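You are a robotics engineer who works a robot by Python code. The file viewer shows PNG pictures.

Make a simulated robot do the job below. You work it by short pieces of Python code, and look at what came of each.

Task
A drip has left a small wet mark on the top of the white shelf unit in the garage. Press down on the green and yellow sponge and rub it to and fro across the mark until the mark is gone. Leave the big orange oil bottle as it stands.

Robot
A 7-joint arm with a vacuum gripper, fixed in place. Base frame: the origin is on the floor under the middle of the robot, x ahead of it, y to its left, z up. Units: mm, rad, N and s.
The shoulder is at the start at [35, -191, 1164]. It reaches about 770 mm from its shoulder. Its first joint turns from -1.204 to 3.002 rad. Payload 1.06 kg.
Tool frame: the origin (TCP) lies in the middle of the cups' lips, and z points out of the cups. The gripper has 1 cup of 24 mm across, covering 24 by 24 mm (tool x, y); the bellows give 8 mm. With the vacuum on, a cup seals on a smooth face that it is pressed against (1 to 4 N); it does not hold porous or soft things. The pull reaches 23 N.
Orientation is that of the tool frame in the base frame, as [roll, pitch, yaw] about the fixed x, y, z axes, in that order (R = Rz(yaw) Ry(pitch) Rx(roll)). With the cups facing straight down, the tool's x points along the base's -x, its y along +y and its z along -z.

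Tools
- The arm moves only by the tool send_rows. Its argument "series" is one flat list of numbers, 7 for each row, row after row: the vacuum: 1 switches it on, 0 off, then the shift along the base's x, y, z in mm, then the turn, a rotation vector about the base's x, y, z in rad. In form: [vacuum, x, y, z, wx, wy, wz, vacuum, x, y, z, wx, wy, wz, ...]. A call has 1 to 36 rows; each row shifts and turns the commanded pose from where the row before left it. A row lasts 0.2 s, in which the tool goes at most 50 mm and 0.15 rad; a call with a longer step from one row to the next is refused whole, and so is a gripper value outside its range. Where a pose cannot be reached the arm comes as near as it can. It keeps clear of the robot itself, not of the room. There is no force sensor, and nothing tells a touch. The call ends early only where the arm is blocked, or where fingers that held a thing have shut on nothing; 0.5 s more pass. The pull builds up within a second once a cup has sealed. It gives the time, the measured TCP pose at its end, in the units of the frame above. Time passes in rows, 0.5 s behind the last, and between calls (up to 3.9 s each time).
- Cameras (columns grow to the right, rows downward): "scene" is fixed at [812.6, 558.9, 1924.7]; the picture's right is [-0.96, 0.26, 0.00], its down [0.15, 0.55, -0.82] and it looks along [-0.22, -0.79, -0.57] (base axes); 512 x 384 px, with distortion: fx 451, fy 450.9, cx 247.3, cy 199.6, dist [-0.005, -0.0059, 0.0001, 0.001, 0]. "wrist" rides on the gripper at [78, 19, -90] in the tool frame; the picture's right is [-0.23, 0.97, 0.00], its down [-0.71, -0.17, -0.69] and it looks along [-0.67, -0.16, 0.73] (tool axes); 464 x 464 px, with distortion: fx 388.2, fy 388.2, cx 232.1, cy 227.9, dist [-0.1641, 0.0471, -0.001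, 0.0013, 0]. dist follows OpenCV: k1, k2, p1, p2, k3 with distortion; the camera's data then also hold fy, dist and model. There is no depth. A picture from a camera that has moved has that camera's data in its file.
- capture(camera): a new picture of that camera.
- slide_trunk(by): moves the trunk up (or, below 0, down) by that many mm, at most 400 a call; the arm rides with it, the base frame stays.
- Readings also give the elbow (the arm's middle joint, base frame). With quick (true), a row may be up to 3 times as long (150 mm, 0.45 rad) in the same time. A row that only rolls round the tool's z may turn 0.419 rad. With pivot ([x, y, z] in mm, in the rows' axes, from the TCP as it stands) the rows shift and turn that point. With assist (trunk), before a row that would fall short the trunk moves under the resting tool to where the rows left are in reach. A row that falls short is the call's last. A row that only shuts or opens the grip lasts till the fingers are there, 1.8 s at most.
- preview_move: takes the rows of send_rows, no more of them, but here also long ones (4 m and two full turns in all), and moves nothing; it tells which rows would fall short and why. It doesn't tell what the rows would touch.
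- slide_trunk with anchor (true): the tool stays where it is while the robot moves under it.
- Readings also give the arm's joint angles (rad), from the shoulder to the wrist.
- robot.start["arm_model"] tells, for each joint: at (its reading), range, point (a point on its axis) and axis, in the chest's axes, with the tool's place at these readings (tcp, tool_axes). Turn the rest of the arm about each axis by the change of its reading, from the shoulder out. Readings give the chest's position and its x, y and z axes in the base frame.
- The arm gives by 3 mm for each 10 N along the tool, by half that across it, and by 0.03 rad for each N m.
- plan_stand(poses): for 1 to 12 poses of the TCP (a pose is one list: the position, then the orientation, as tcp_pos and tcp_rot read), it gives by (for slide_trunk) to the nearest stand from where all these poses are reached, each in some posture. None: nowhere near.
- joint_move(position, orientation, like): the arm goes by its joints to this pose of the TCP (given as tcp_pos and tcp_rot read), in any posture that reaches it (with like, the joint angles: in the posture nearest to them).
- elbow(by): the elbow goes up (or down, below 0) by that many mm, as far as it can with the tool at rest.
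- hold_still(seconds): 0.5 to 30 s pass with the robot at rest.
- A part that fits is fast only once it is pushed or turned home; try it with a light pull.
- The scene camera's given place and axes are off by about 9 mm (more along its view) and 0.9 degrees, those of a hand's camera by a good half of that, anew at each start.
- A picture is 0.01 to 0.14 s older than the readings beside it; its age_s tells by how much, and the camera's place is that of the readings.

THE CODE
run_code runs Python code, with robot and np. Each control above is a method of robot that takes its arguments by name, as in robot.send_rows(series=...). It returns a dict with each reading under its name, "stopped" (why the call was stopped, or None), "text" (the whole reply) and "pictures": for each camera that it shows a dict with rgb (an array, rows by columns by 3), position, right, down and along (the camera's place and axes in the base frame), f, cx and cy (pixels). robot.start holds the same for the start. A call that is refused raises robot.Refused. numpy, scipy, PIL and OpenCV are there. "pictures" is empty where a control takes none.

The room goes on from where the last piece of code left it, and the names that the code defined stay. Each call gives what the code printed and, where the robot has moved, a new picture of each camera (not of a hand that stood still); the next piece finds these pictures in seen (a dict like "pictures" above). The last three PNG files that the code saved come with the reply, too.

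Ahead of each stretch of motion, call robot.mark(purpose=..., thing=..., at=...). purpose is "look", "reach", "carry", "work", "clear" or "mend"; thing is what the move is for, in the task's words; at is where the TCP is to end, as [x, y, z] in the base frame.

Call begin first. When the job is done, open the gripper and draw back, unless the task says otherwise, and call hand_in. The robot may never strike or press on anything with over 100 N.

Request:
begin()

```text
The code runs in /workdir/runs/start0.
clock: 0.0
tcp_pos: [271.7, 40.2, 1388.7]
tcp_rot: [-3.141, -0.001, -3.141]
joint angles: [2.929, 0.101, -1.415, 1.253, 2.594, -2.011, 1.492]
elbow: [183.0, -193.4, 1430.0]
trunk travel left (down, up): [-450.0, 42.0]
chest position: [16.7, -0.3, 1170.4]
chest axes: [[0.9552, 0.0004, -0.2959], [-0.0004, 1.0, 0.0], [0.2959, 0.0001, 0.9552]]
at 0 s; pictures: scene, wrist
```

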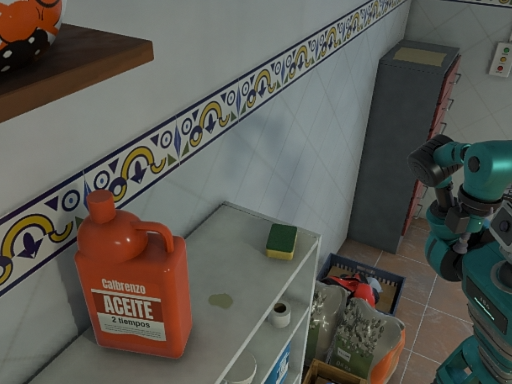

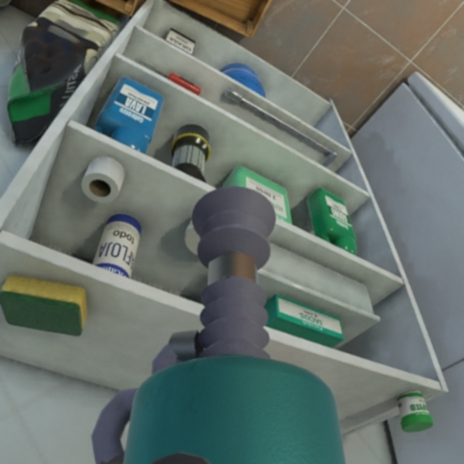

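```python
import cv2, json
from PIL import Image
S=robot.start
for k,v in S.items():
    if k=='pictures':
        for c,p in v.items():
            print(c,{a:(b if a!='rgb' else b.shape) for a,b in p.items()})
    else: print(k,v)
sc=S['pictures']['scene']; wr=S['pictures']['wrist']
Image.fromarray(sc['rgb'][180:384,150:360]).resize((1050,1020),Image.BICUBIC).save('a.png')
Image.fromarray(wr['rgb']).resize((1160,1160),Image.BICUBIC).save('b.png')
```

```text
stopped None
text clock: 0.0
tcp_pos: [271.7, 40.2, 1388.7]
tcp_rot: [-3.141, -0.001, -3.141]
joint angles: [2.929, 0.101, -1.415, 1.253, 2.594, -2.011, 1.492]
elbow: [183.0, -193.4, 1430.0]
trunk travel left (down, up): [-450.0, 42.0]
chest position: [16.7, -0.3, 1170.4]
chest axes: [[0.9552, 0.0004, -0.2959], [-0.0004, 1.0, 0.0], [0.2959, 0.0001, 0.9552]]
clock 0.0
tcp_pos [271.7, 40.2, 1388.7]
tcp_rot [-3.141, -0.001, -3.141]
joint angles [2.929, 0.101, -1.415, 1.253, 2.594, -2.011, 1.492]
elbow [183.0, -193.4, 1430.0]
trunk travel left (down, up) [-450.0, 42.0]
chest position [16.7, -0.3, 1170.4]
chest axes [[0.9552, 0.0004, -0.2959], [-0.0004, 1.0, 0.0], [0.2959, 0.0001, 0.9552]]
scene {'position': array([ 812.6,  558.9, 1924.7]), 'right': array([-0.9648,  0.263 ,  0.    ]), 'down': array([ 0.1494,  0.5482, -0.8229]), 'along': array([-0.2164, -0.7939, -0.5682]), 'f': 451.0, 'cx': 247.3, 'cy': 199.6, 'fy': 450.9, 'dist': array([-0.005 , -0.0059,  0.0001,  0.001 ,  0.    ]), 'model': 'radial', 'age_s': 0.035, 'rgb': (384, 512, 3)}
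wrist {'position': array([ 194.1,   60.7, 1477.7]), 'right': array([ 0.2347,  0.972 , -0.    ]), 'down': array([ 0.7086, -0.1711,  0.6846]), 'along': array([ 0.6655, -0.1607, -0.7289]), 'f': 388.2, 'cx': 232.1, 'cy': 227.9, 'fy': 388.2, 'dist': array([-0.1641,  0.0471, -0.001 ,  0.0013,  0.    ]), 'model': 'radial', 'age_s': 0.029, 'rgb': (464, 464, 3)}
arm_model {'at': [2.92936, 0.10053, -1.41564, 1.25227, 2.59373, -2.0101, 1.49156], 'range': [[-1.15192, 2.96706], [-0.40143, 2.56563], [-2.56563, 2.56563], [0.03491, 2.51327], [-2.86234, 2.86234], [-2.00713, 2.00713], [-3.00197, 3.00197]], 'point': [[20.0, -124.4, 0.0], [20.0, -191.4, 0.0], [39.0, -200.5, 88.0], [79.5, -193.5, 297.1], [81.2, -124.7, 360.5], [126.7, 41.4, 459.0], [143.0, 41.4, 406.5]], 'axis': [[0.0, -1.0, 0.0], [0.9776, 0.0, -0.2106], [0.2095, -0.1004, 0.9726], [-0.9691, -0.1537, 0.1929], [-0.058, 0.9021, 0.4276], [0.9521, -0.0788, 0.2953], [0.2963, 0.0004, -0.9551]], 'slides': [False, False, False, False, False, False, False], 'tcp': [181.0, 41.5, 284.2], 'tool_axes': [[-0.9551, -0.0004, -0.2963], [-0.0005, 1.0, 0.0002], [0.2963, 0.0004, -0.9551]]}
at 0 s; pictures: a.png, b.png
```

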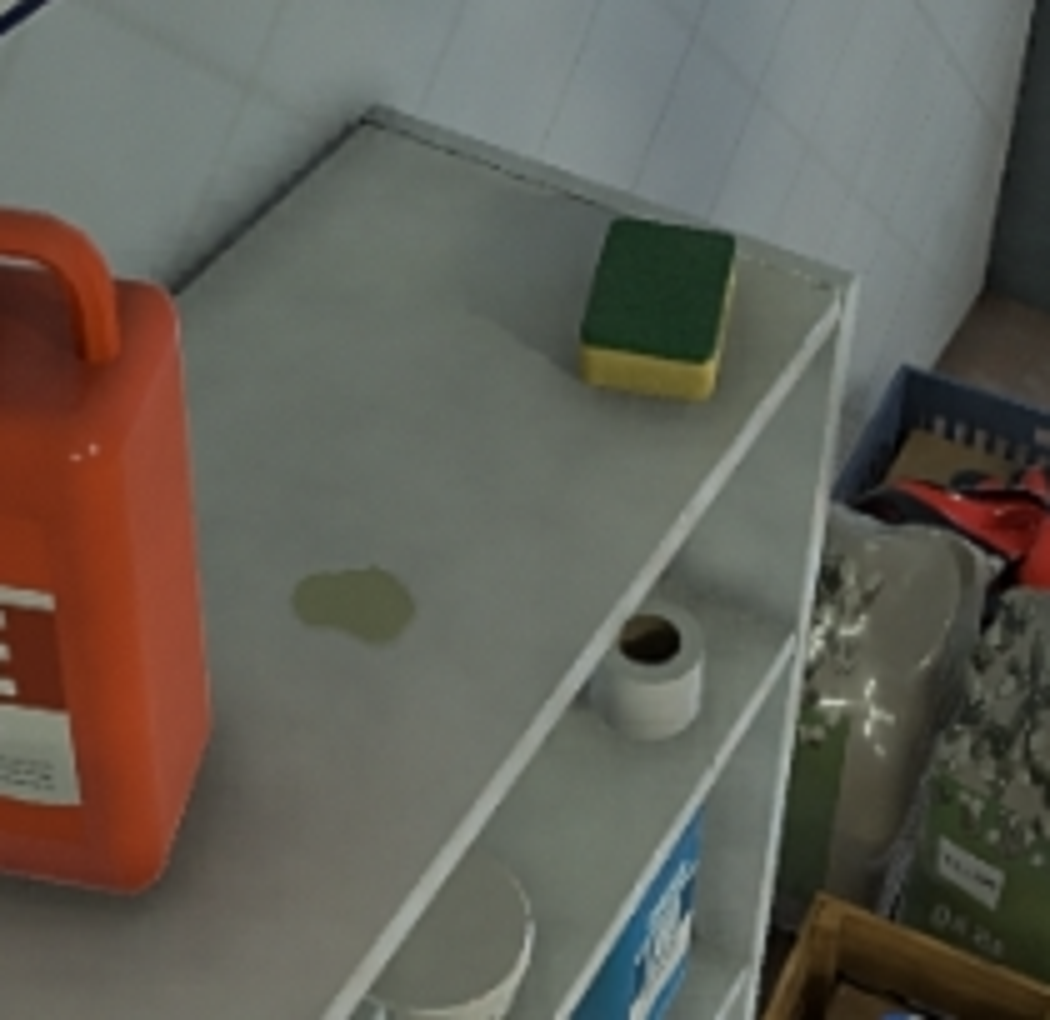

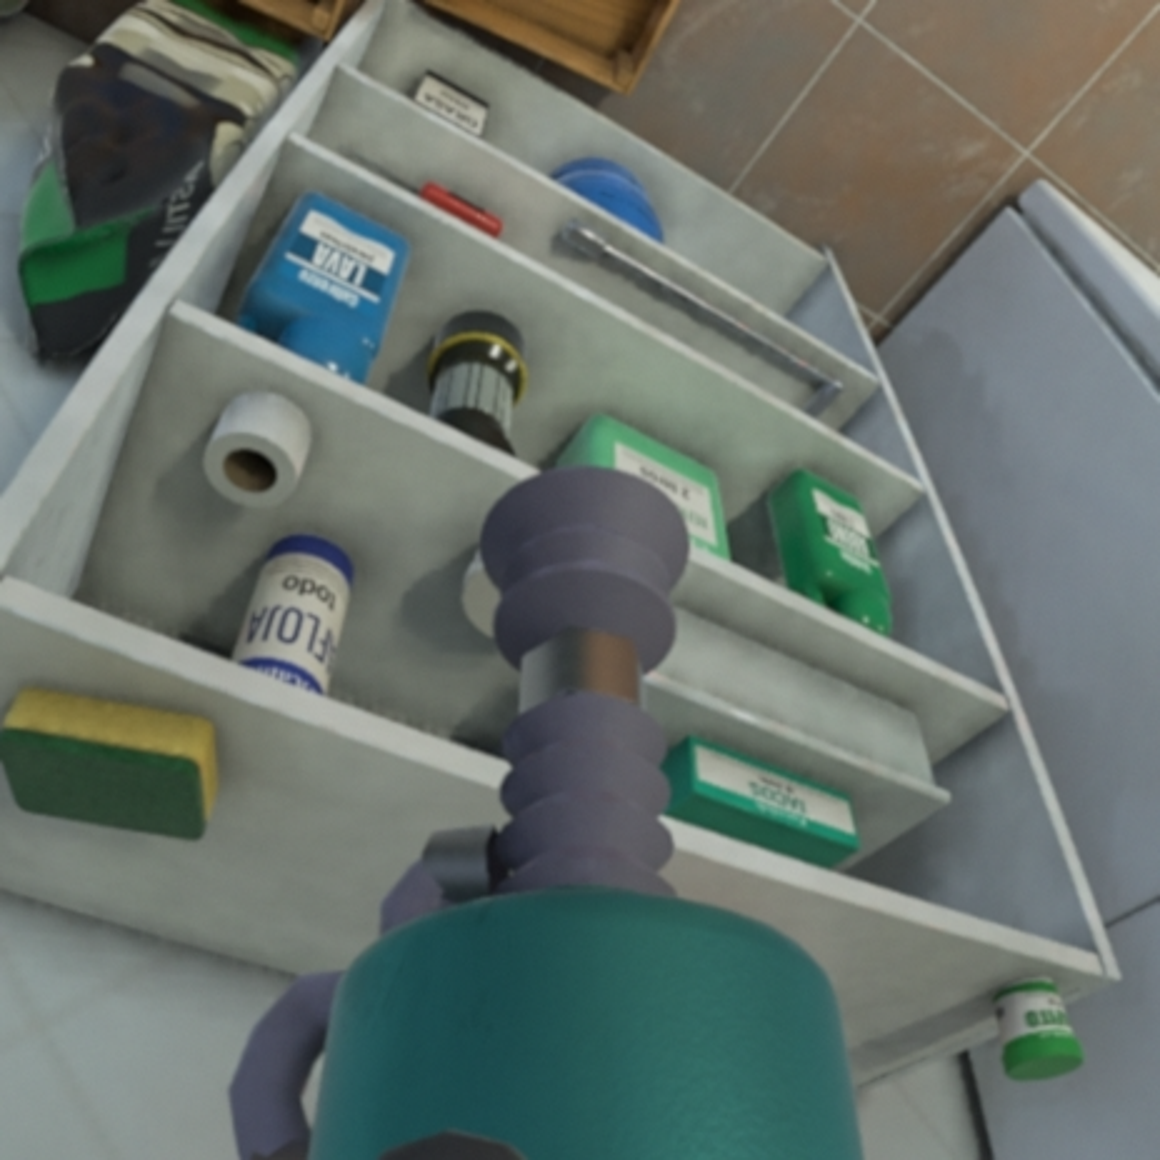

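```python
def K(p): return np.array([[p['f'],0,p['cx']],[0,p['fy'],p['cy']],[0,0,1.]])
def Rm(p): return np.array([p['right'],p['down'],p['along']]).T
def ray(p,uv):
    n=cv2.undistortPointsIter(np.array([[uv]],float),K(p),np.array(p['dist']),None,None,(3,100,1e-9))[0,0]
    d=Rm(p)@np.array([n[0],n[1],1]); return np.array(p['position']),d/np.linalg.norm(d)
def proj(p,X):
    Xc=(np.atleast_2d(X)-p['position'])@Rm(p)
    return cv2.projectPoints(Xc.astype(float),np.zeros(3),np.zeros(3),K(p),np.array(p['dist']))[0][:,0]
def tri(obs):
    A=np.zeros((3,3));b=np.zeros(3)
    rs=[ray(p,uv) for p,uv in obs]
    for o,d in rs:
        M=np.eye(3)-np.outer(d,d);A+=M;b+=M@o
    X=np.linalg.solve(A,b)
    return X,[np.linalg.norm(np.cross(X-o,d)) for o,d in rs]
def onz(p,uv,z):
    o,d=ray(p,uv);return o+d*(z-o[2])/d[2]
s5=lambda u,v:((u+.5)/5-.5+150,(v+.5)/5-.5+180)
w25=lambda u,v:((u+.5)/2.5-.5,(v+.5)/2.5-.5)
np.set_printoptions(precision=1,suppress=True)
for n,a,b in [('s1',(738,235),(-3,726)),('s2',(714,365),(203,762)),('s3',(578,343),(206,842)),('s4',(612,216),(15,806)),('s2b',(712,402),(217,722)),('corner',(853,275),(-10,580)),('roll',(649,638),(250,469)),('sh2',(795,636),(177,303))]:
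    print(n,tri([(sc,s5(*a)),(wr,w25(*b))]))
Image.fromarray(sc['rgb']).resize((1536,1152),Image.BICUBIC).save('a.png')
```

```text
s1 (array([ 455.6, -273.7, 1224.9]), [np.float64(2.009565970934401), np.float64(2.009565970934281)])
s2 (array([ 500. , -188.1, 1223.3]), [np.float64(3.531724718201506), np.float64(3.53172471820147)])
s3 (array([ 557.8, -217.7, 1226.7]), [np.float64(4.6103218944194735), np.float64(4.610321894419415)])
s4 (array([ 512.2, -305.2, 1226.5]), [np.float64(3.1392183446033672), np.float64(3.139218344603579)])
s2b (array([ 500. , -187.4, 1200.4]), [np.float64(3.407909252711152), np.float64(3.4079092527109647)])
corner (array([ 398.4, -253.1, 1196.8]), [np.float64(2.9237886037896255), np.float64(2.9237886037895056)])
roll (array([ 506. , -234.4,  984.6]), [np.float64(0.8070941072792877), np.float64(0.807094107279075)])
sh2 (array([ 407. , -255.8,  931.6]), [np.float64(1.2413757872519662), np.float64(1.241375787251738)])
at 0 s; pictures: a.png
```

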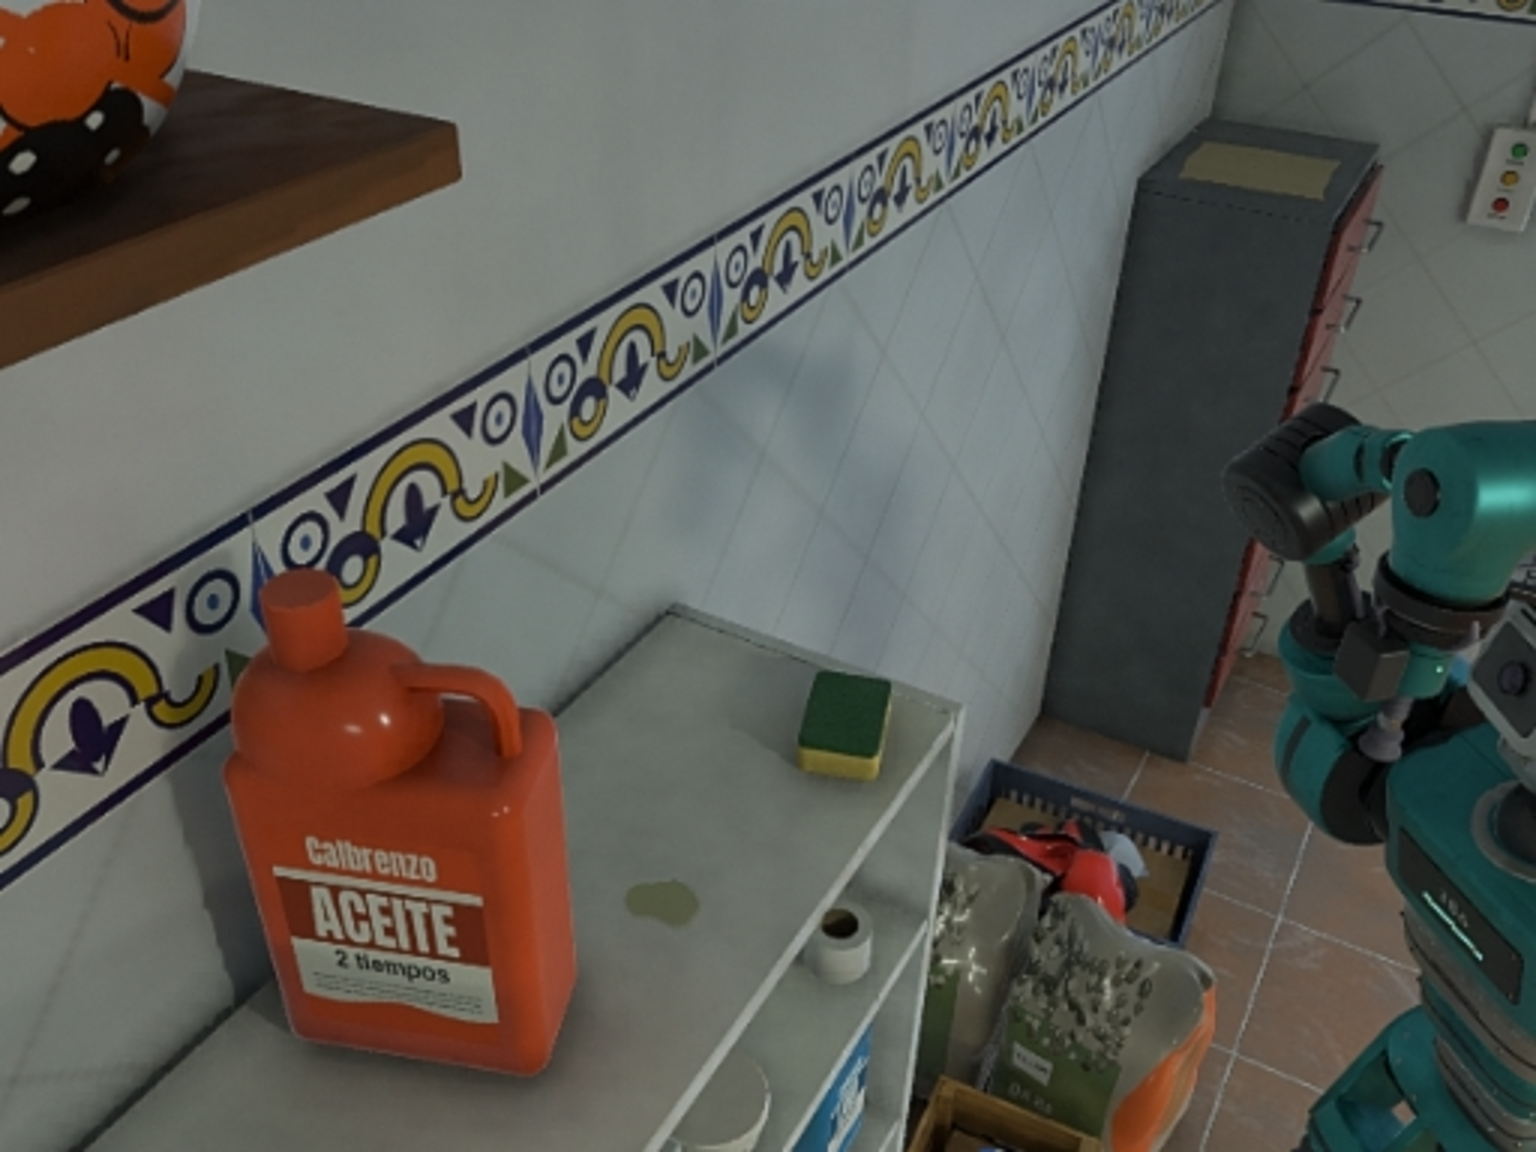

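```python
s3=lambda u,v:((u+.5)/3-.5,(v+.5)/3-.5)
Z=1197
for n,a in [('mark c',(355,604)),('mark l',(291,600)),('mark r',(416,604)),('mark t',(370,566)),('mark b',(380,646)),('back corner',(372,106)),('front corner',(853,275)),('front e',(325,1015)),('front e2',(600,628)),('bottle near',(152,890)),('bottle far',(211,735))]:
    print(n,onz(sc,s5(*a),Z))
print('bottle L',onz(sc,s3(298,1038),Z))
for a in [(0,603),(500,793),(670,848),(1100,975),(0,888),(300,975)]: print(a,onz(wr,w25(*a),Z))
print('tcp in scene',proj(sc,np.array(S['tcp_pos']))*3+1, 'tcp in wrist',proj(wr,np.array(S['tcp_pos']))*2.5+.75)
def topview(p,z,x0=350,x1=950,y0=-450,y1=250,s=1.5):
    # image right = -y, image up = +x
    ys=np.arange(y1,y0,-1/s); xs=np.arange(x1,x0,-1/s)
    Y,X=np.meshgrid(ys,xs)
    P=np.stack([X,Y,np.full_like(X,z)],-1).reshape(-1,3)
    Xc=(P-p['position'])@Rm(p)
    x=Xc[:,0]/Xc[:,2];y=Xc[:,1]/Xc[:,2];k1,k2,p1,p2,k3=p['dist'];r=x*x+y*y
    g=1+k1*r+k2*r*r
    u=p['f']*(x*g+2*p1*x*y+p2*(r+2*x*x))+p['cx'];v=p['fy']*(y*g+p1*(r+2*y*y)+2*p2*x*y)+p['cy']
    u[(Xc[:,2]<=0)|(r>2)]=-10
    im=cv2.remap(p['rgb'],u.reshape(X.shape).astype('f4'),v.reshape(X.shape).astype('f4'),cv2.INTER_CUBIC)
    ov=im.copy()
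    for xx in range(int(np.ceil(x0/50))*50,x1,50):
        r_=int((x1-xx)*s);cv2.line(ov,(0,r_),(im.shape[1],r_),(255,255,0),1);cv2.putText(im,str(xx),(2,r_-2),0,.4,(255,255,0));cv2.putText(ov,str(xx),(2,r_-2),0,.4,(255,255,0))
    for yy in range(int(np.ceil(y0/50))*50,y1,50):
        c=int((y1-yy)*s);cv2.line(ov,(c,0),(c,im.shape[0]),(255,255,0),1);cv2.putText(im,str(yy),(c+2,12),0,.4,(255,255,0));cv2.putText(ov,str(yy),(c+2,12),0,.4,(255,255,0))
    return cv2.addWeighted(im,.75,ov,.25,0)
Image.fromarray(topview(sc,Z)).save('a.png');Image.fromarray(topview(wr,Z)).save('b.png')
for yaw in [-np.pi,-np.pi+.5,np.pi-.5, np.pi-1,-np.pi+1]:
  print(yaw,robot.plan_stand(poses=[[506,-246,1260,np.pi,0,yaw],[506,-246,1210,np.pi,0,yaw],[690,-70,1210,np.pi,0,yaw],[710,-30,1210,np.pi,0,yaw]])['text'])
```

```text
mark c [ 690.9 -105.6 1197. ]
mark l [ 717.  -115.1 1197. ]
mark r [ 665.6  -98.7 1197. ]
mark t [ 679.8 -125.5 1197. ]
mark b [ 685.8  -79.9 1197. ]
back corner [ 600.6 -469.4 1197. ]
front corner [ 397.3 -257.2 1197. ]
front e [ 743.7   82.9 1197. ]
front e2 [ 593.5  -65.1 1197. ]
bottle near [ 795.8   14.6 1197. ]
bottle far [ 762.2  -52.1 1197. ]
bottle L [ 943.4  -53.3 1197. ]
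(0, 603) [ 409.9 -253.  1197. ]
(500, 793) [ 592.8  -78.3 1197. ]
(670, 848) [ 667.1   -2.8 1197. ]
(1100, 975) [ 941.9  276.1 1197. ]
(0, 888) [ 636.3 -432.9 1197. ]
(300, 975) [ 783.7 -285.3 1197. ]
tcp in scene [[1368.7  723. ]] tcp in wrist [[567.1 550.8]]
-3.141592653589793 by: None
-2.641592653589793 by: None
2.641592653589793 by: None
2.141592653589793 by: None
-2.141592653589793 by: None
at 0 s; pictures: scene, wrist, a.png, b.png
```

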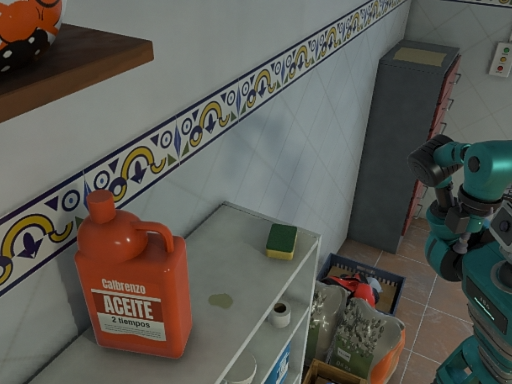

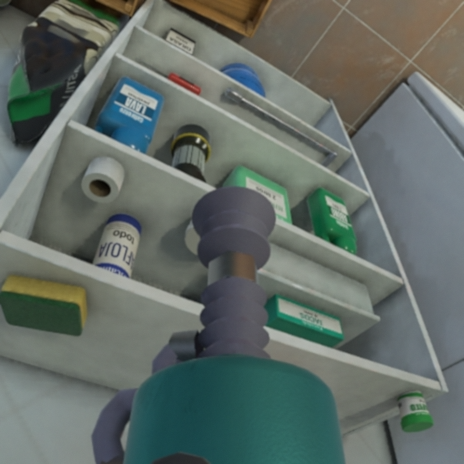

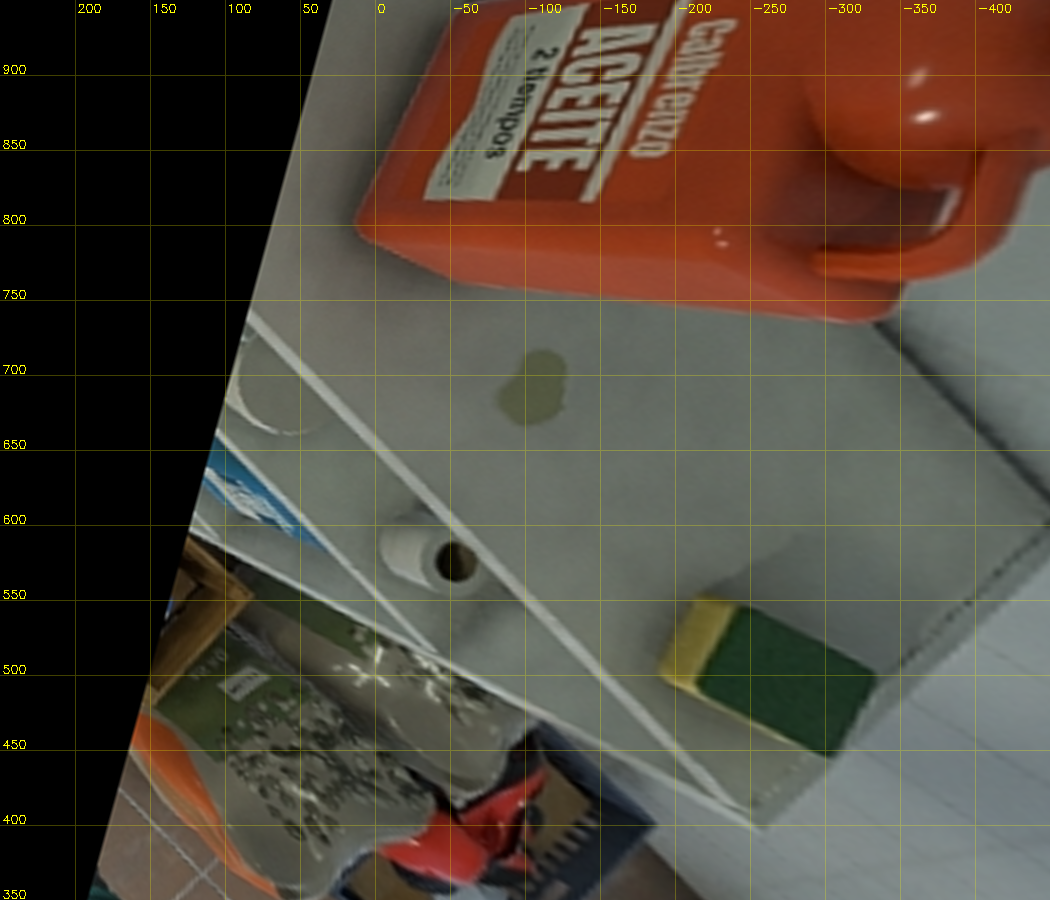

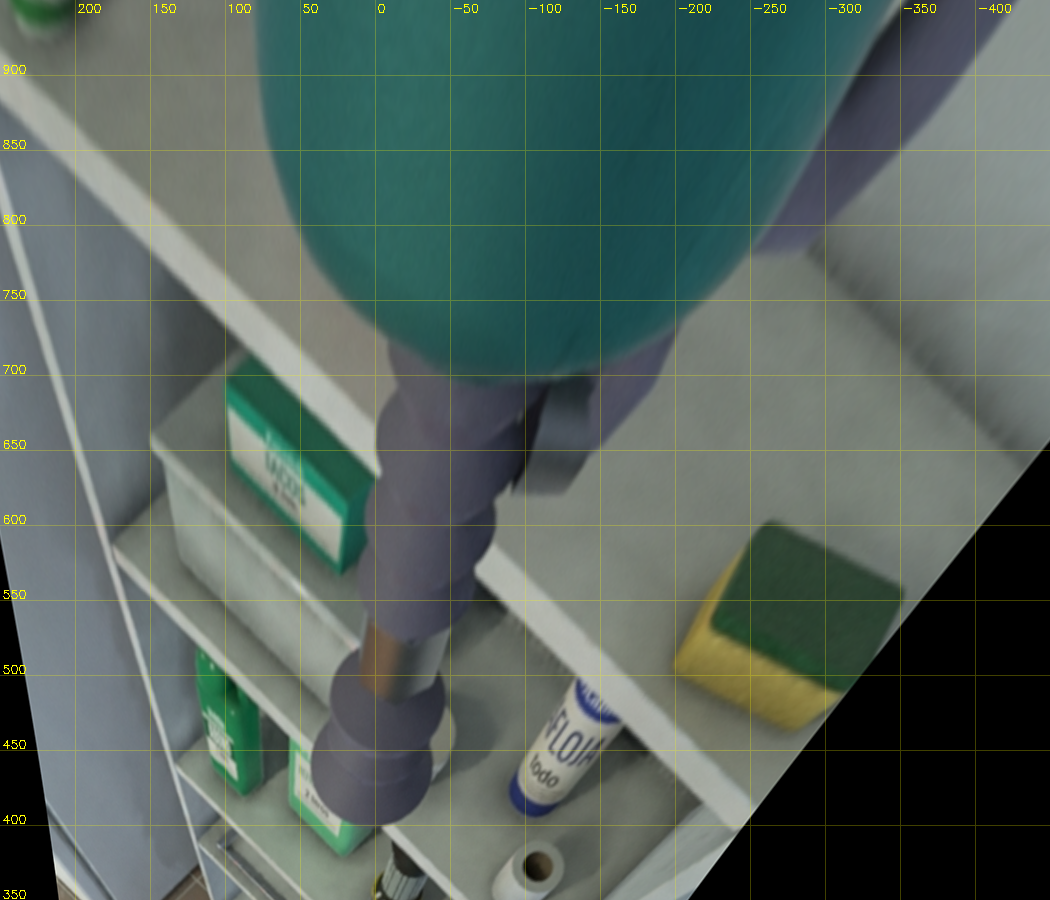

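```python
from scipy.spatial.transform import Rotation as Rot
def rpy(R): return list(Rot.from_matrix(R).as_euler('xyz'))
R0=Rot.from_euler('xyz',[np.pi,0,np.pi]).as_matrix()
print(R0)
for tilt in [0,0.1,0.2,0.3]:
  R=Rot.from_rotvec([0,-tilt,0]).as_matrix()@R0
  for P in [(506,-246),(600,-150),(640,-120),(660,-110),(675,-105),(690,-104),(705,-120),(720,-130),(660,-60)]:
    r=robot.plan_stand(poses=[[P[0],P[1],1212]+rpy(R)])
    print(tilt,P,r['text'])
```

```text
[[-1.  0.  0.]
 [ 0.  1.  0.]
 [ 0.  0. -1.]]
0 (506, -246) by: 0.0
0 (600, -150) by: None
0 (640, -120) by: None
0 (660, -110) by: None
0 (675, -105) by: None
0 (690, -104) by: None
0 (705, -120) by: None
0 (720, -130) by: None
0 (660, -60) by: None
0.1 (506, -246) by: 0.0
0.1 (600, -150) by: None
0.1 (640, -120) by: None
0.1 (660, -110) by: None
0.1 (675, -105) by: None
0.1 (690, -104) by: None
0.1 (705, -120) by: None
0.1 (720, -130) by: None
0.1 (660, -60) by: None
0.2 (506, -246) by: 0.0
0.2 (600, -150) by: None
0.2 (640, -120) by: None
0.2 (660, -110) by: None
0.2 (675, -105) by: None
0.2 (690, -104) by: None
0.2 (705, -120) by: None
0.2 (720, -130) by: None
0.2 (660, -60) by: None
0.3 (506, -246) by: 0.0
0.3 (600, -150) by: 0.0
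0.3 (640, -120) by: None
0.3 (660, -110) by: None
0.3 (675, -105) by: None
0.3 (690, -104) by: None
0.3 (705, -120) by: None
0.3 (720, -130) by: None
0.3 (660, -60) by: None
at 0 s; pictures: scene, wrist
```

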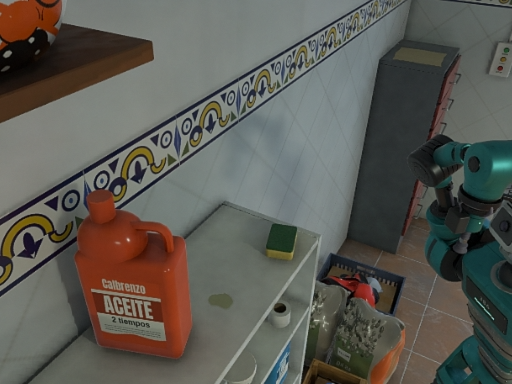

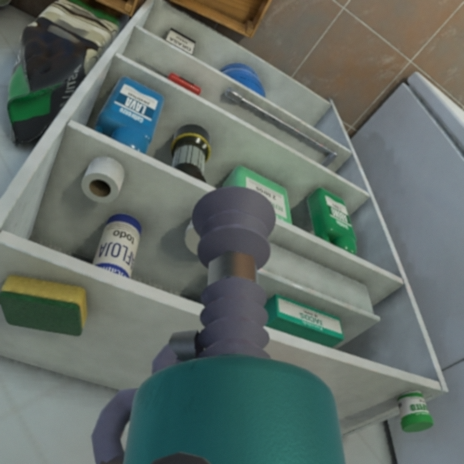

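```python
sh=np.array([35,-191,1164.])
def Rt(tilt,az,roll=0):
    return Rot.from_rotvec([0,0,az]).as_matrix()@Rot.from_rotvec([0,-tilt,0]).as_matrix()@Rot.from_rotvec([0,0,roll]).as_matrix()@R0
for P in [(600,-150),(640,-120),(660,-110),(675,-105),(690,-104),(690,-60),(705,-120),(720,-130)]:
  out=[]
  az=np.arctan2(P[1]-sh[1],P[0]-sh[0])
  for tilt in [0.3,0.4,0.5,0.55,0.6,0.65,0.7,0.75,0.8,0.9,1.0]:
    r=robot.plan_stand(poses=[[P[0],P[1],1222]+rpy(Rt(tilt,az))])
    out.append((tilt,r['by']))
  print(P,out)
```

```text
(600, -150) [(0.3, 0.0), (0.4, 0.0), (0.5, 0.0), (0.55, 0.0), (0.6, 0.0), (0.65, 0.0), (0.7, 0.0), (0.75, 0.0), (0.8, 0.0), (0.9, 0.0), (1.0, 0.0)]
(640, -120) [(0.3, None), (0.4, None), (0.5, None), (0.55, 0.0), (0.6, 0.0), (0.65, 0.0), (0.7, 0.0), (0.75, 0.0), (0.8, 0.0), (0.9, 0.0), (1.0, 0.0)]
(660, -110) [(0.3, None), (0.4, None), (0.5, None), (0.55, None), (0.6, None), (0.65, 0.0), (0.7, 0.0), (0.75, 0.0), (0.8, 0.0), (0.9, 0.0), (1.0, 0.0)]
(675, -105) [(0.3, None), (0.4, None), (0.5, None), (0.55, None), (0.6, None), (0.65, None), (0.7, 0.0), (0.75, 0.0), (0.8, 0.0), (0.9, 0.0), (1.0, 0.0)]
(690, -104) [(0.3, None), (0.4, None), (0.5, None), (0.55, None), (0.6, None), (0.65, None), (0.7, None), (0.75, None), (0.8, 0.0), (0.9, 0.0), (1.0, 0.0)]
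(690, -60) [(0.3, None), (0.4, None), (0.5, None), (0.55, None), (0.6, None), (0.65, None), (0.7, None), (0.75, None), (0.8, None), (0.9, 0.0), (1.0, 0.0)]
(705, -120) [(0.3, None), (0.4, None), (0.5, None), (0.55, None), (0.6, None), (0.65, None), (0.7, None), (0.75, None), (0.8, None), (0.9, 0.0), (1.0, 0.0)]
(720, -130) [(0.3, None), (0.4, None), (0.5, None), (0.55, None), (0.6, None), (0.65, None), (0.7, None), (0.75, None), (0.8, None), (0.9, None), (1.0, 0.0)]
at 0 s; pictures: scene, wrist
```

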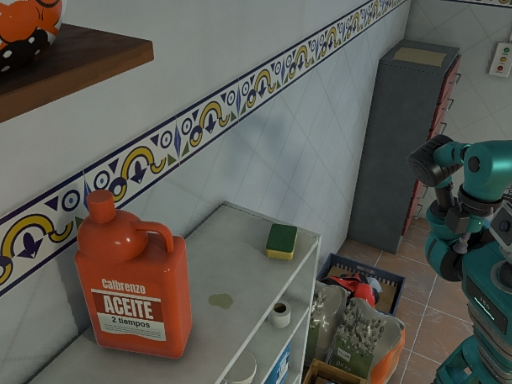

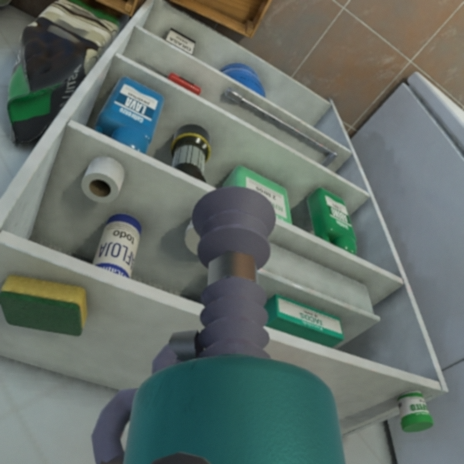

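```python
import time
cur_p=np.array(S['tcp_pos']);cur_R=Rot.from_euler('xyz',S['tcp_rot']).as_matrix()
def row(p0,R0_,p1,R1,vac=0):
    return [vac]+list(np.array(p1)-np.array(p0))+list(Rot.from_matrix(R1@R0_.T).as_rotvec())
def prev(poses,p=None,R=None):
    p=cur_p if p is None else p;R=cur_R if R is None else R
    s=[]
    for P,Rr in poses:
        s+=row(p,R,P,Rr);p=np.array(P,float);R=Rr
    return robot.preview_move(series=[float(x) for x in s])
for tilt in [0,0.4,0.6,0.7,0.8]:
    R=Rt(tilt,0.13)
    r=prev([((506,-246,1290),R),((506,-246,1222),R),((600,-175,1222),R),((690,-104,1222),R)])
    print(tilt,r['text'],'\n')
print(r.keys())
# envelope with horizontal tool
for z in [1400,1300,1200,1100,1000,900,800,700]:
    out=[]
    for x in range(700,1000,20):
        r=robot.plan_stand(poses=[[x,-191,z]+rpy(Rt(1.5,0))])
        out.append((x,r['by']))
        if r['by'] is None: break
    print(z,out)
```

```text
0 would fall short: row 3, 4 (row 3: joint 6 at its end (1 is at the shoulder); short by 26.0 mm and 0.0 rad; no clear posture reaches the last pose from here; with assist the robot looks for a place from which the rows are in reach) 

0.4 would fall short: row 4 (row 4: the arm is stretched; short by 48.0 mm and 0.0 rad; no clear posture reaches the last pose from here; it does with the tool turned by [0.07, -0.524, 0.0] rad about the base axes; with assist the robot looks for a place from which the rows are in reach) 

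0.6 would fall short: row 4 (row 4: the arm is stretched; short by 3.0 mm and 0.0 rad; another posture of the arm reaches the last pose; with assist the robot looks for a place from which the rows are in reach) 

0.7 every row is in reach 

0.8 every row is in reach 

dict_keys(['stopped', 'text', 'every row is in reach', 'pictures'])
1400 [(700, 0.0), (720, 0.0), (740, None)]
1300 [(700, 0.0), (720, 0.0), (740, 0.0), (760, 0.0), (780, None)]
1200 [(700, -100.0), (720, -100.0), (740, -100.0), (760, -100.0), (780, -100.0), (800, None)]
1100 [(700, -100.0), (720, -100.0), (740, -100.0), (760, -100.0), (780, -100.0), (800, -100.0), (820, None)]
1000 [(700, -100.0), (720, -100.0), (740, -200.0), (760, -200.0), (780, -200.0), (800, -200.0), (820, -300.0), (840, None)]
900 [(700, -100.0), (720, -200.0), (740, -200.0), (760, -300.0), (780, -400.0), (800, -400.0), (820, -400.0), (840, -400.0), (860, -400.0), (880, None)]
800 [(700, -200.0), (720, -200.0), (740, -300.0), (760, -300.0), (780, -400.0), (800, -400.0), (820, -400.0), (840, -400.0), (860, -400.0), (880, -400.0), (900, None)]
700 [(700, -300.0), (720, -300.0), (740, -300.0), (760, -400.0), (780, -400.0), (800, -400.0), (820, -400.0), (840, -400.0), (860, -400.0), (880, -400.0), (900, None)]
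at 0 s; pictures: scene, wrist
```

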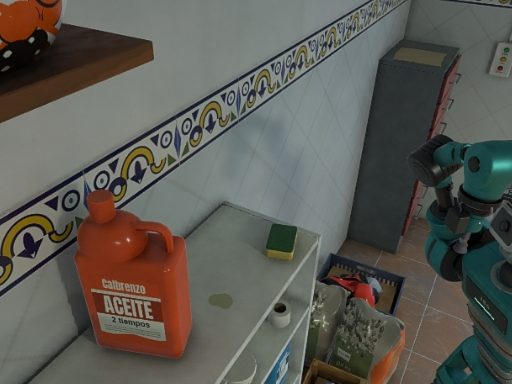

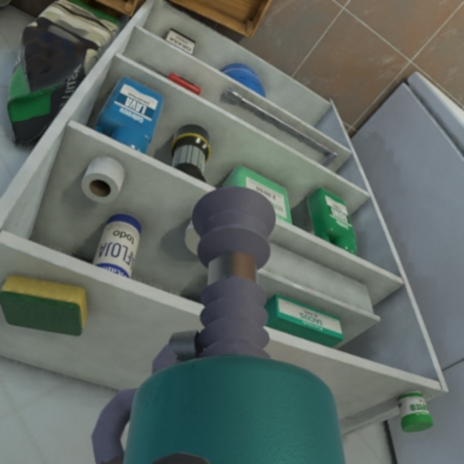

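```python
# wrist camera in tool frame
Rc_t=cur_R.T@Rm(wr); pc_t=cur_R.T@(wr['position']-cur_p)
print(pc_t)
def vcam(P,R):
    Rw=R@Rc_t
    d=dict(wr);d.update(position=np.array(P)+R@pc_t,right=Rw[:,0],down=Rw[:,1],along=Rw[:,2]);return d
sp=np.array([[455.6,-273.7,1225],[500,-188,1225],[557.8,-217.7,1225],[512,-305,1225]])
mk=np.array([[691+25*np.cos(a),-104+23*np.sin(a),1197] for a in np.linspace(0,6.28,12)])
bt=np.array([[796,18,1197],[757,-60,1197],[905,-130,1197],[945,-53,1197]])
def draw(cam,off=np.zeros(3)):
    im=(wr['rgb']*.5).astype('u1').copy()
    for poly,c in [(sp+off,(0,255,0)),(mk,(255,255,0)),(bt,(255,100,0))]:
        pts=np.concatenate([np.linspace(poly[i],poly[(i+1)%len(poly)],20) for i in range(len(poly))])
        Xc=(pts-cam['position'])@Rm(cam)
        ok=(Xc[:,2]>0)&(np.hypot(Xc[:,0],Xc[:,1])<1.1*Xc[:,2])
        if ok.any():
            for u in proj(cam,pts[ok]): cv2.circle(im,(int(u[0]),int(u[1])),2,c,-1)
    return im
ims=[]
for roll in [0.9,1.6,2.2,3.0]:
    R=Rt(0.75,0.12,roll)
    A=np.array([470,-235,1320.]);B=np.array([515,-245,1250.])
    r=prev([(A,R),((518,-246,1224),R),((699,-165,1224),R),((699,-70,1224),R)])
    print(roll,r['text'],'cam',R@pc_t,'turn',Rot.from_matrix(R@cur_R.T).magnitude())
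    ims.append(np.hstack([draw(vcam(A,R)),draw(vcam(B,R)),draw(vcam((699,-165,1224),R),np.array([179,81,0]))]))
Image.fromarray(np.vstack(ims)).resize((1044,1392)).save('a.png')
im=sc['rgb'][120:280,392:512]; im=cv2.resize(im,None,fx=7,fy=7,interpolation=cv2.INTER_CUBIC)
for X in [cur_p,wr['position'],cur_p+[0,0,183],np.array(S['elbow'])]:
    u=(proj(sc,X)[0]-[392,120]+.5)*7;cv2.circle(im,(int(u[0]),int(u[1])),5,(255,0,0),-1)
Image.fromarray(im).save('b.png')
```

```text
[ 77.7  20.5 -88.9]
0.9 every row is in reach cam [-101.2  -60.7   21.2] turn 1.2461022907706298
1.6 every row is in reach cam [-64.1 -86.5  52.7] turn 1.8364158014863827
2.2 every row is in reach cam [-30.1 -79.   84.9] turn 2.3796070309705524
3.0 would fall short: row 1 (row 1: joint 1, 6 at its end (1 is at the shoulder); short by 334.0 mm and 3.019 rad; another posture of the arm reaches the last pose; with assist the robot looks for a place from which the rows are in reach) cam [ -2.7 -31.8 115.5] turn 3.1207812678048277
at 0 s; pictures: scene, wrist, a.png, b.png
```

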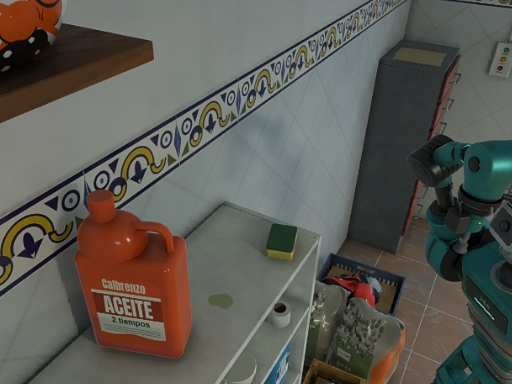

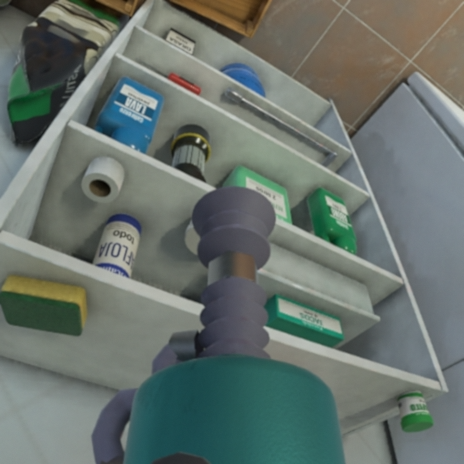

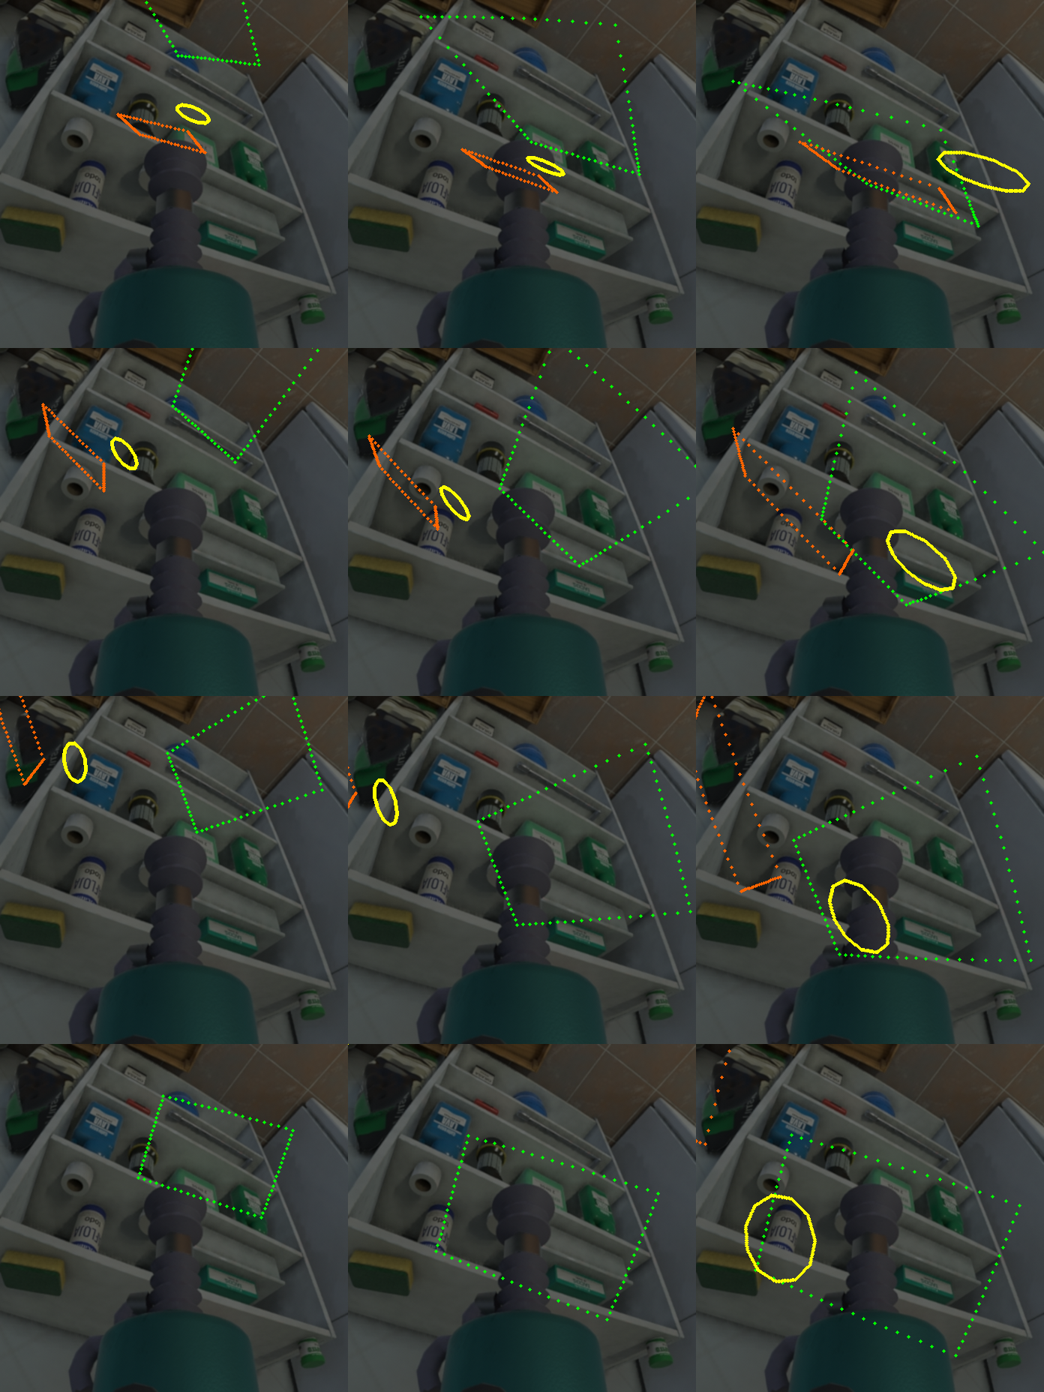

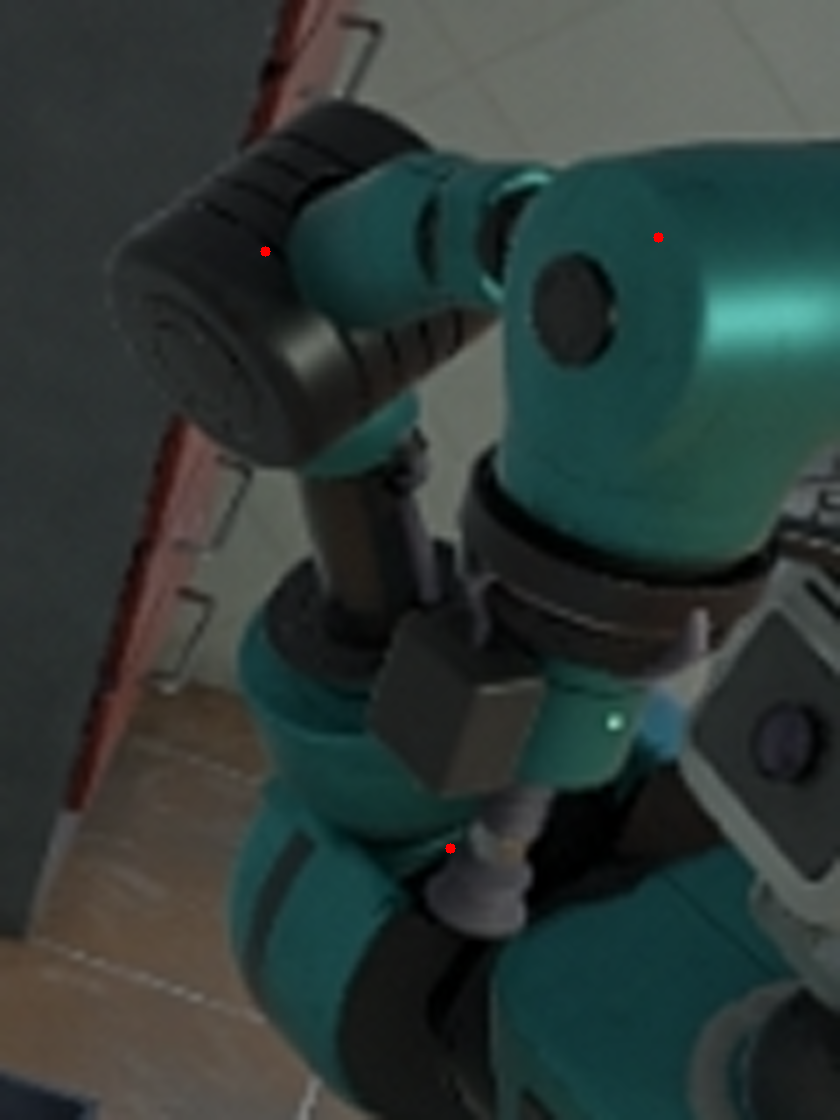

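```python
cmd_p=cur_p.copy();cmd_R=cur_R.copy()
def ease(n,a=0.25):
    t=(np.arange(n)+.5)/n
    v=np.minimum(1,np.minimum(t,1-t)/a)
    return np.cumsum(v)/v.sum()
def seg(p0,R0_,p1,R1,n,a=.25):
    w=Rot.from_matrix(R1@R0_.T).as_rotvec();p0=np.array(p0,float);p1=np.array(p1,float)
    return [(p0+(p1-p0)*s,Rot.from_rotvec(w*s).as_matrix()@R0_) for s in ease(n,a)]
log=[]
def go(poses,check=True):
    global cmd_p,cmd_R
    s=[];p,R=cmd_p,cmd_R
    for P,Rr in poses:
        s+=row(p,R,P,Rr);p=np.array(P,float);R=Rr
    s=[float(x) for x in s]
    if check:
        r=robot.preview_move(series=s)
        if 'every row is in reach' not in r['text']:
            print('NOT SENT',r['text']);return None
    r=robot.send_rows(series=s)
    cmd_p,cmd_R=p,R
    Rme=Rot.from_euler('xyz',r['tcp_rot']).as_matrix()
    print(r['text']);print('stopped',r['stopped'],'cmd',cmd_p,'err',np.array(r['tcp_pos'])-cmd_p,'rot err mrad',Rot.from_matrix(Rme@cmd_R.T).as_rotvec()*1000)
    log.append(r);return r
RW=Rt(0.75,0.12,1.8)
A=np.array([492,-255,1300.])
robot.mark(purpose='reach',thing='green and yellow sponge',at=[518,-246,1226])
r=go(seg(cmd_p,cmd_R,A,RW,18,.2))
```

```text
clock: 4.0
tcp_pos: [492.6, -253.1, 1298.9]
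tcp_rot: [-2.408, -0.157, -1.285]
joint angles: [2.454, 1.0, -1.449, 1.899, 1.532, -1.525, -0.997]
elbow: [192.6, -432.2, 1268.0]
joints allow a turn about the tool's z of: [4.014, -1.92]
trunk travel left (down, up): [-450.0, 42.0]
chest position: [16.4, -0.4, 1170.6]
chest axes: [[0.9555, 0.0, -0.2951], [0.0, 1.0, 0.0001], [0.2951, -0.0001, 0.9555]]
stopped None cmd [ 492. -255. 1300.] err [ 0.6  1.9 -1.1] rot err mrad [-2.3  2.6 -3.8]
at 4 s; pictures: scene, wrist
```

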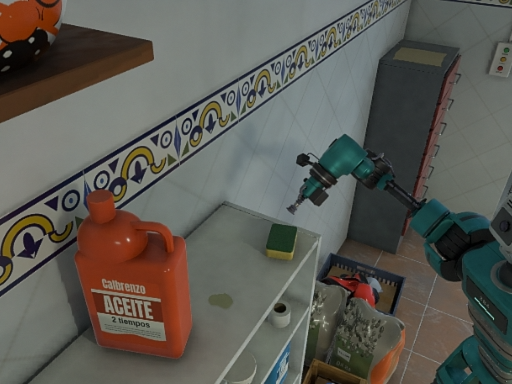

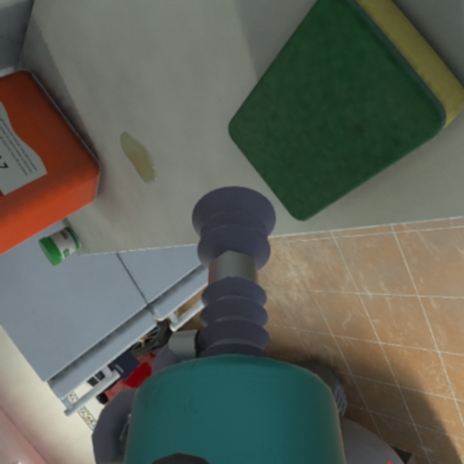

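```python
sc1=seen['scene'];wr1=seen['wrist'];r1=log[-1]
print({k:v for k,v in wr1.items() if k!='rgb'})
Image.fromarray(wr1['rgb']).resize((1392,1392),Image.BICUBIC).save('a.png')
def crop(p,u0,v0,u1,v1,s,pts=(),gain=1):
    im=cv2.resize(np.clip(p['rgb'][v0:v1,u0:u1]*float(gain),0,255).astype('u1'),None,fx=s,fy=s,interpolation=cv2.INTER_CUBIC)
    for X in pts:
        u=(proj(p,np.array(X,float))[0]-[u0,v0]+.5)*s;cv2.circle(im,(int(u[0]),int(u[1])),2,(255,0,0),-1)
    return im
def rim(r):
    R=Rot.from_euler('xyz',r['tcp_rot']).as_matrix();P=np.array(r['tcp_pos'])
    return [P+R@np.array([12*np.cos(a),12*np.sin(a),0]) for a in np.linspace(0,6.28,24)]+[P]
Image.fromarray(crop(sc1,250,170,350,270,10,rim(r1),1.4)).save('b.png')
Image.fromarray(crop(wr,0,220,130,350,8,(),1.3)).save('c.png')
```

```text
{'position': array([ 439.9, -341.5, 1365.1]), 'right': array([-0.7, -0.1, -0.7]), 'down': array([-0.5,  0.7,  0.5]), 'along': array([ 0.4,  0.7, -0.5]), 'f': 388.2, 'cx': 232.1, 'cy': 227.9, 'fy': 388.2, 'dist': array([-0.2,  0. , -0. ,  0. ,  0. ]), 'model': 'radial', 'age_s': 0.035}
at 4 s; pictures: a.png, b.png, c.png
```

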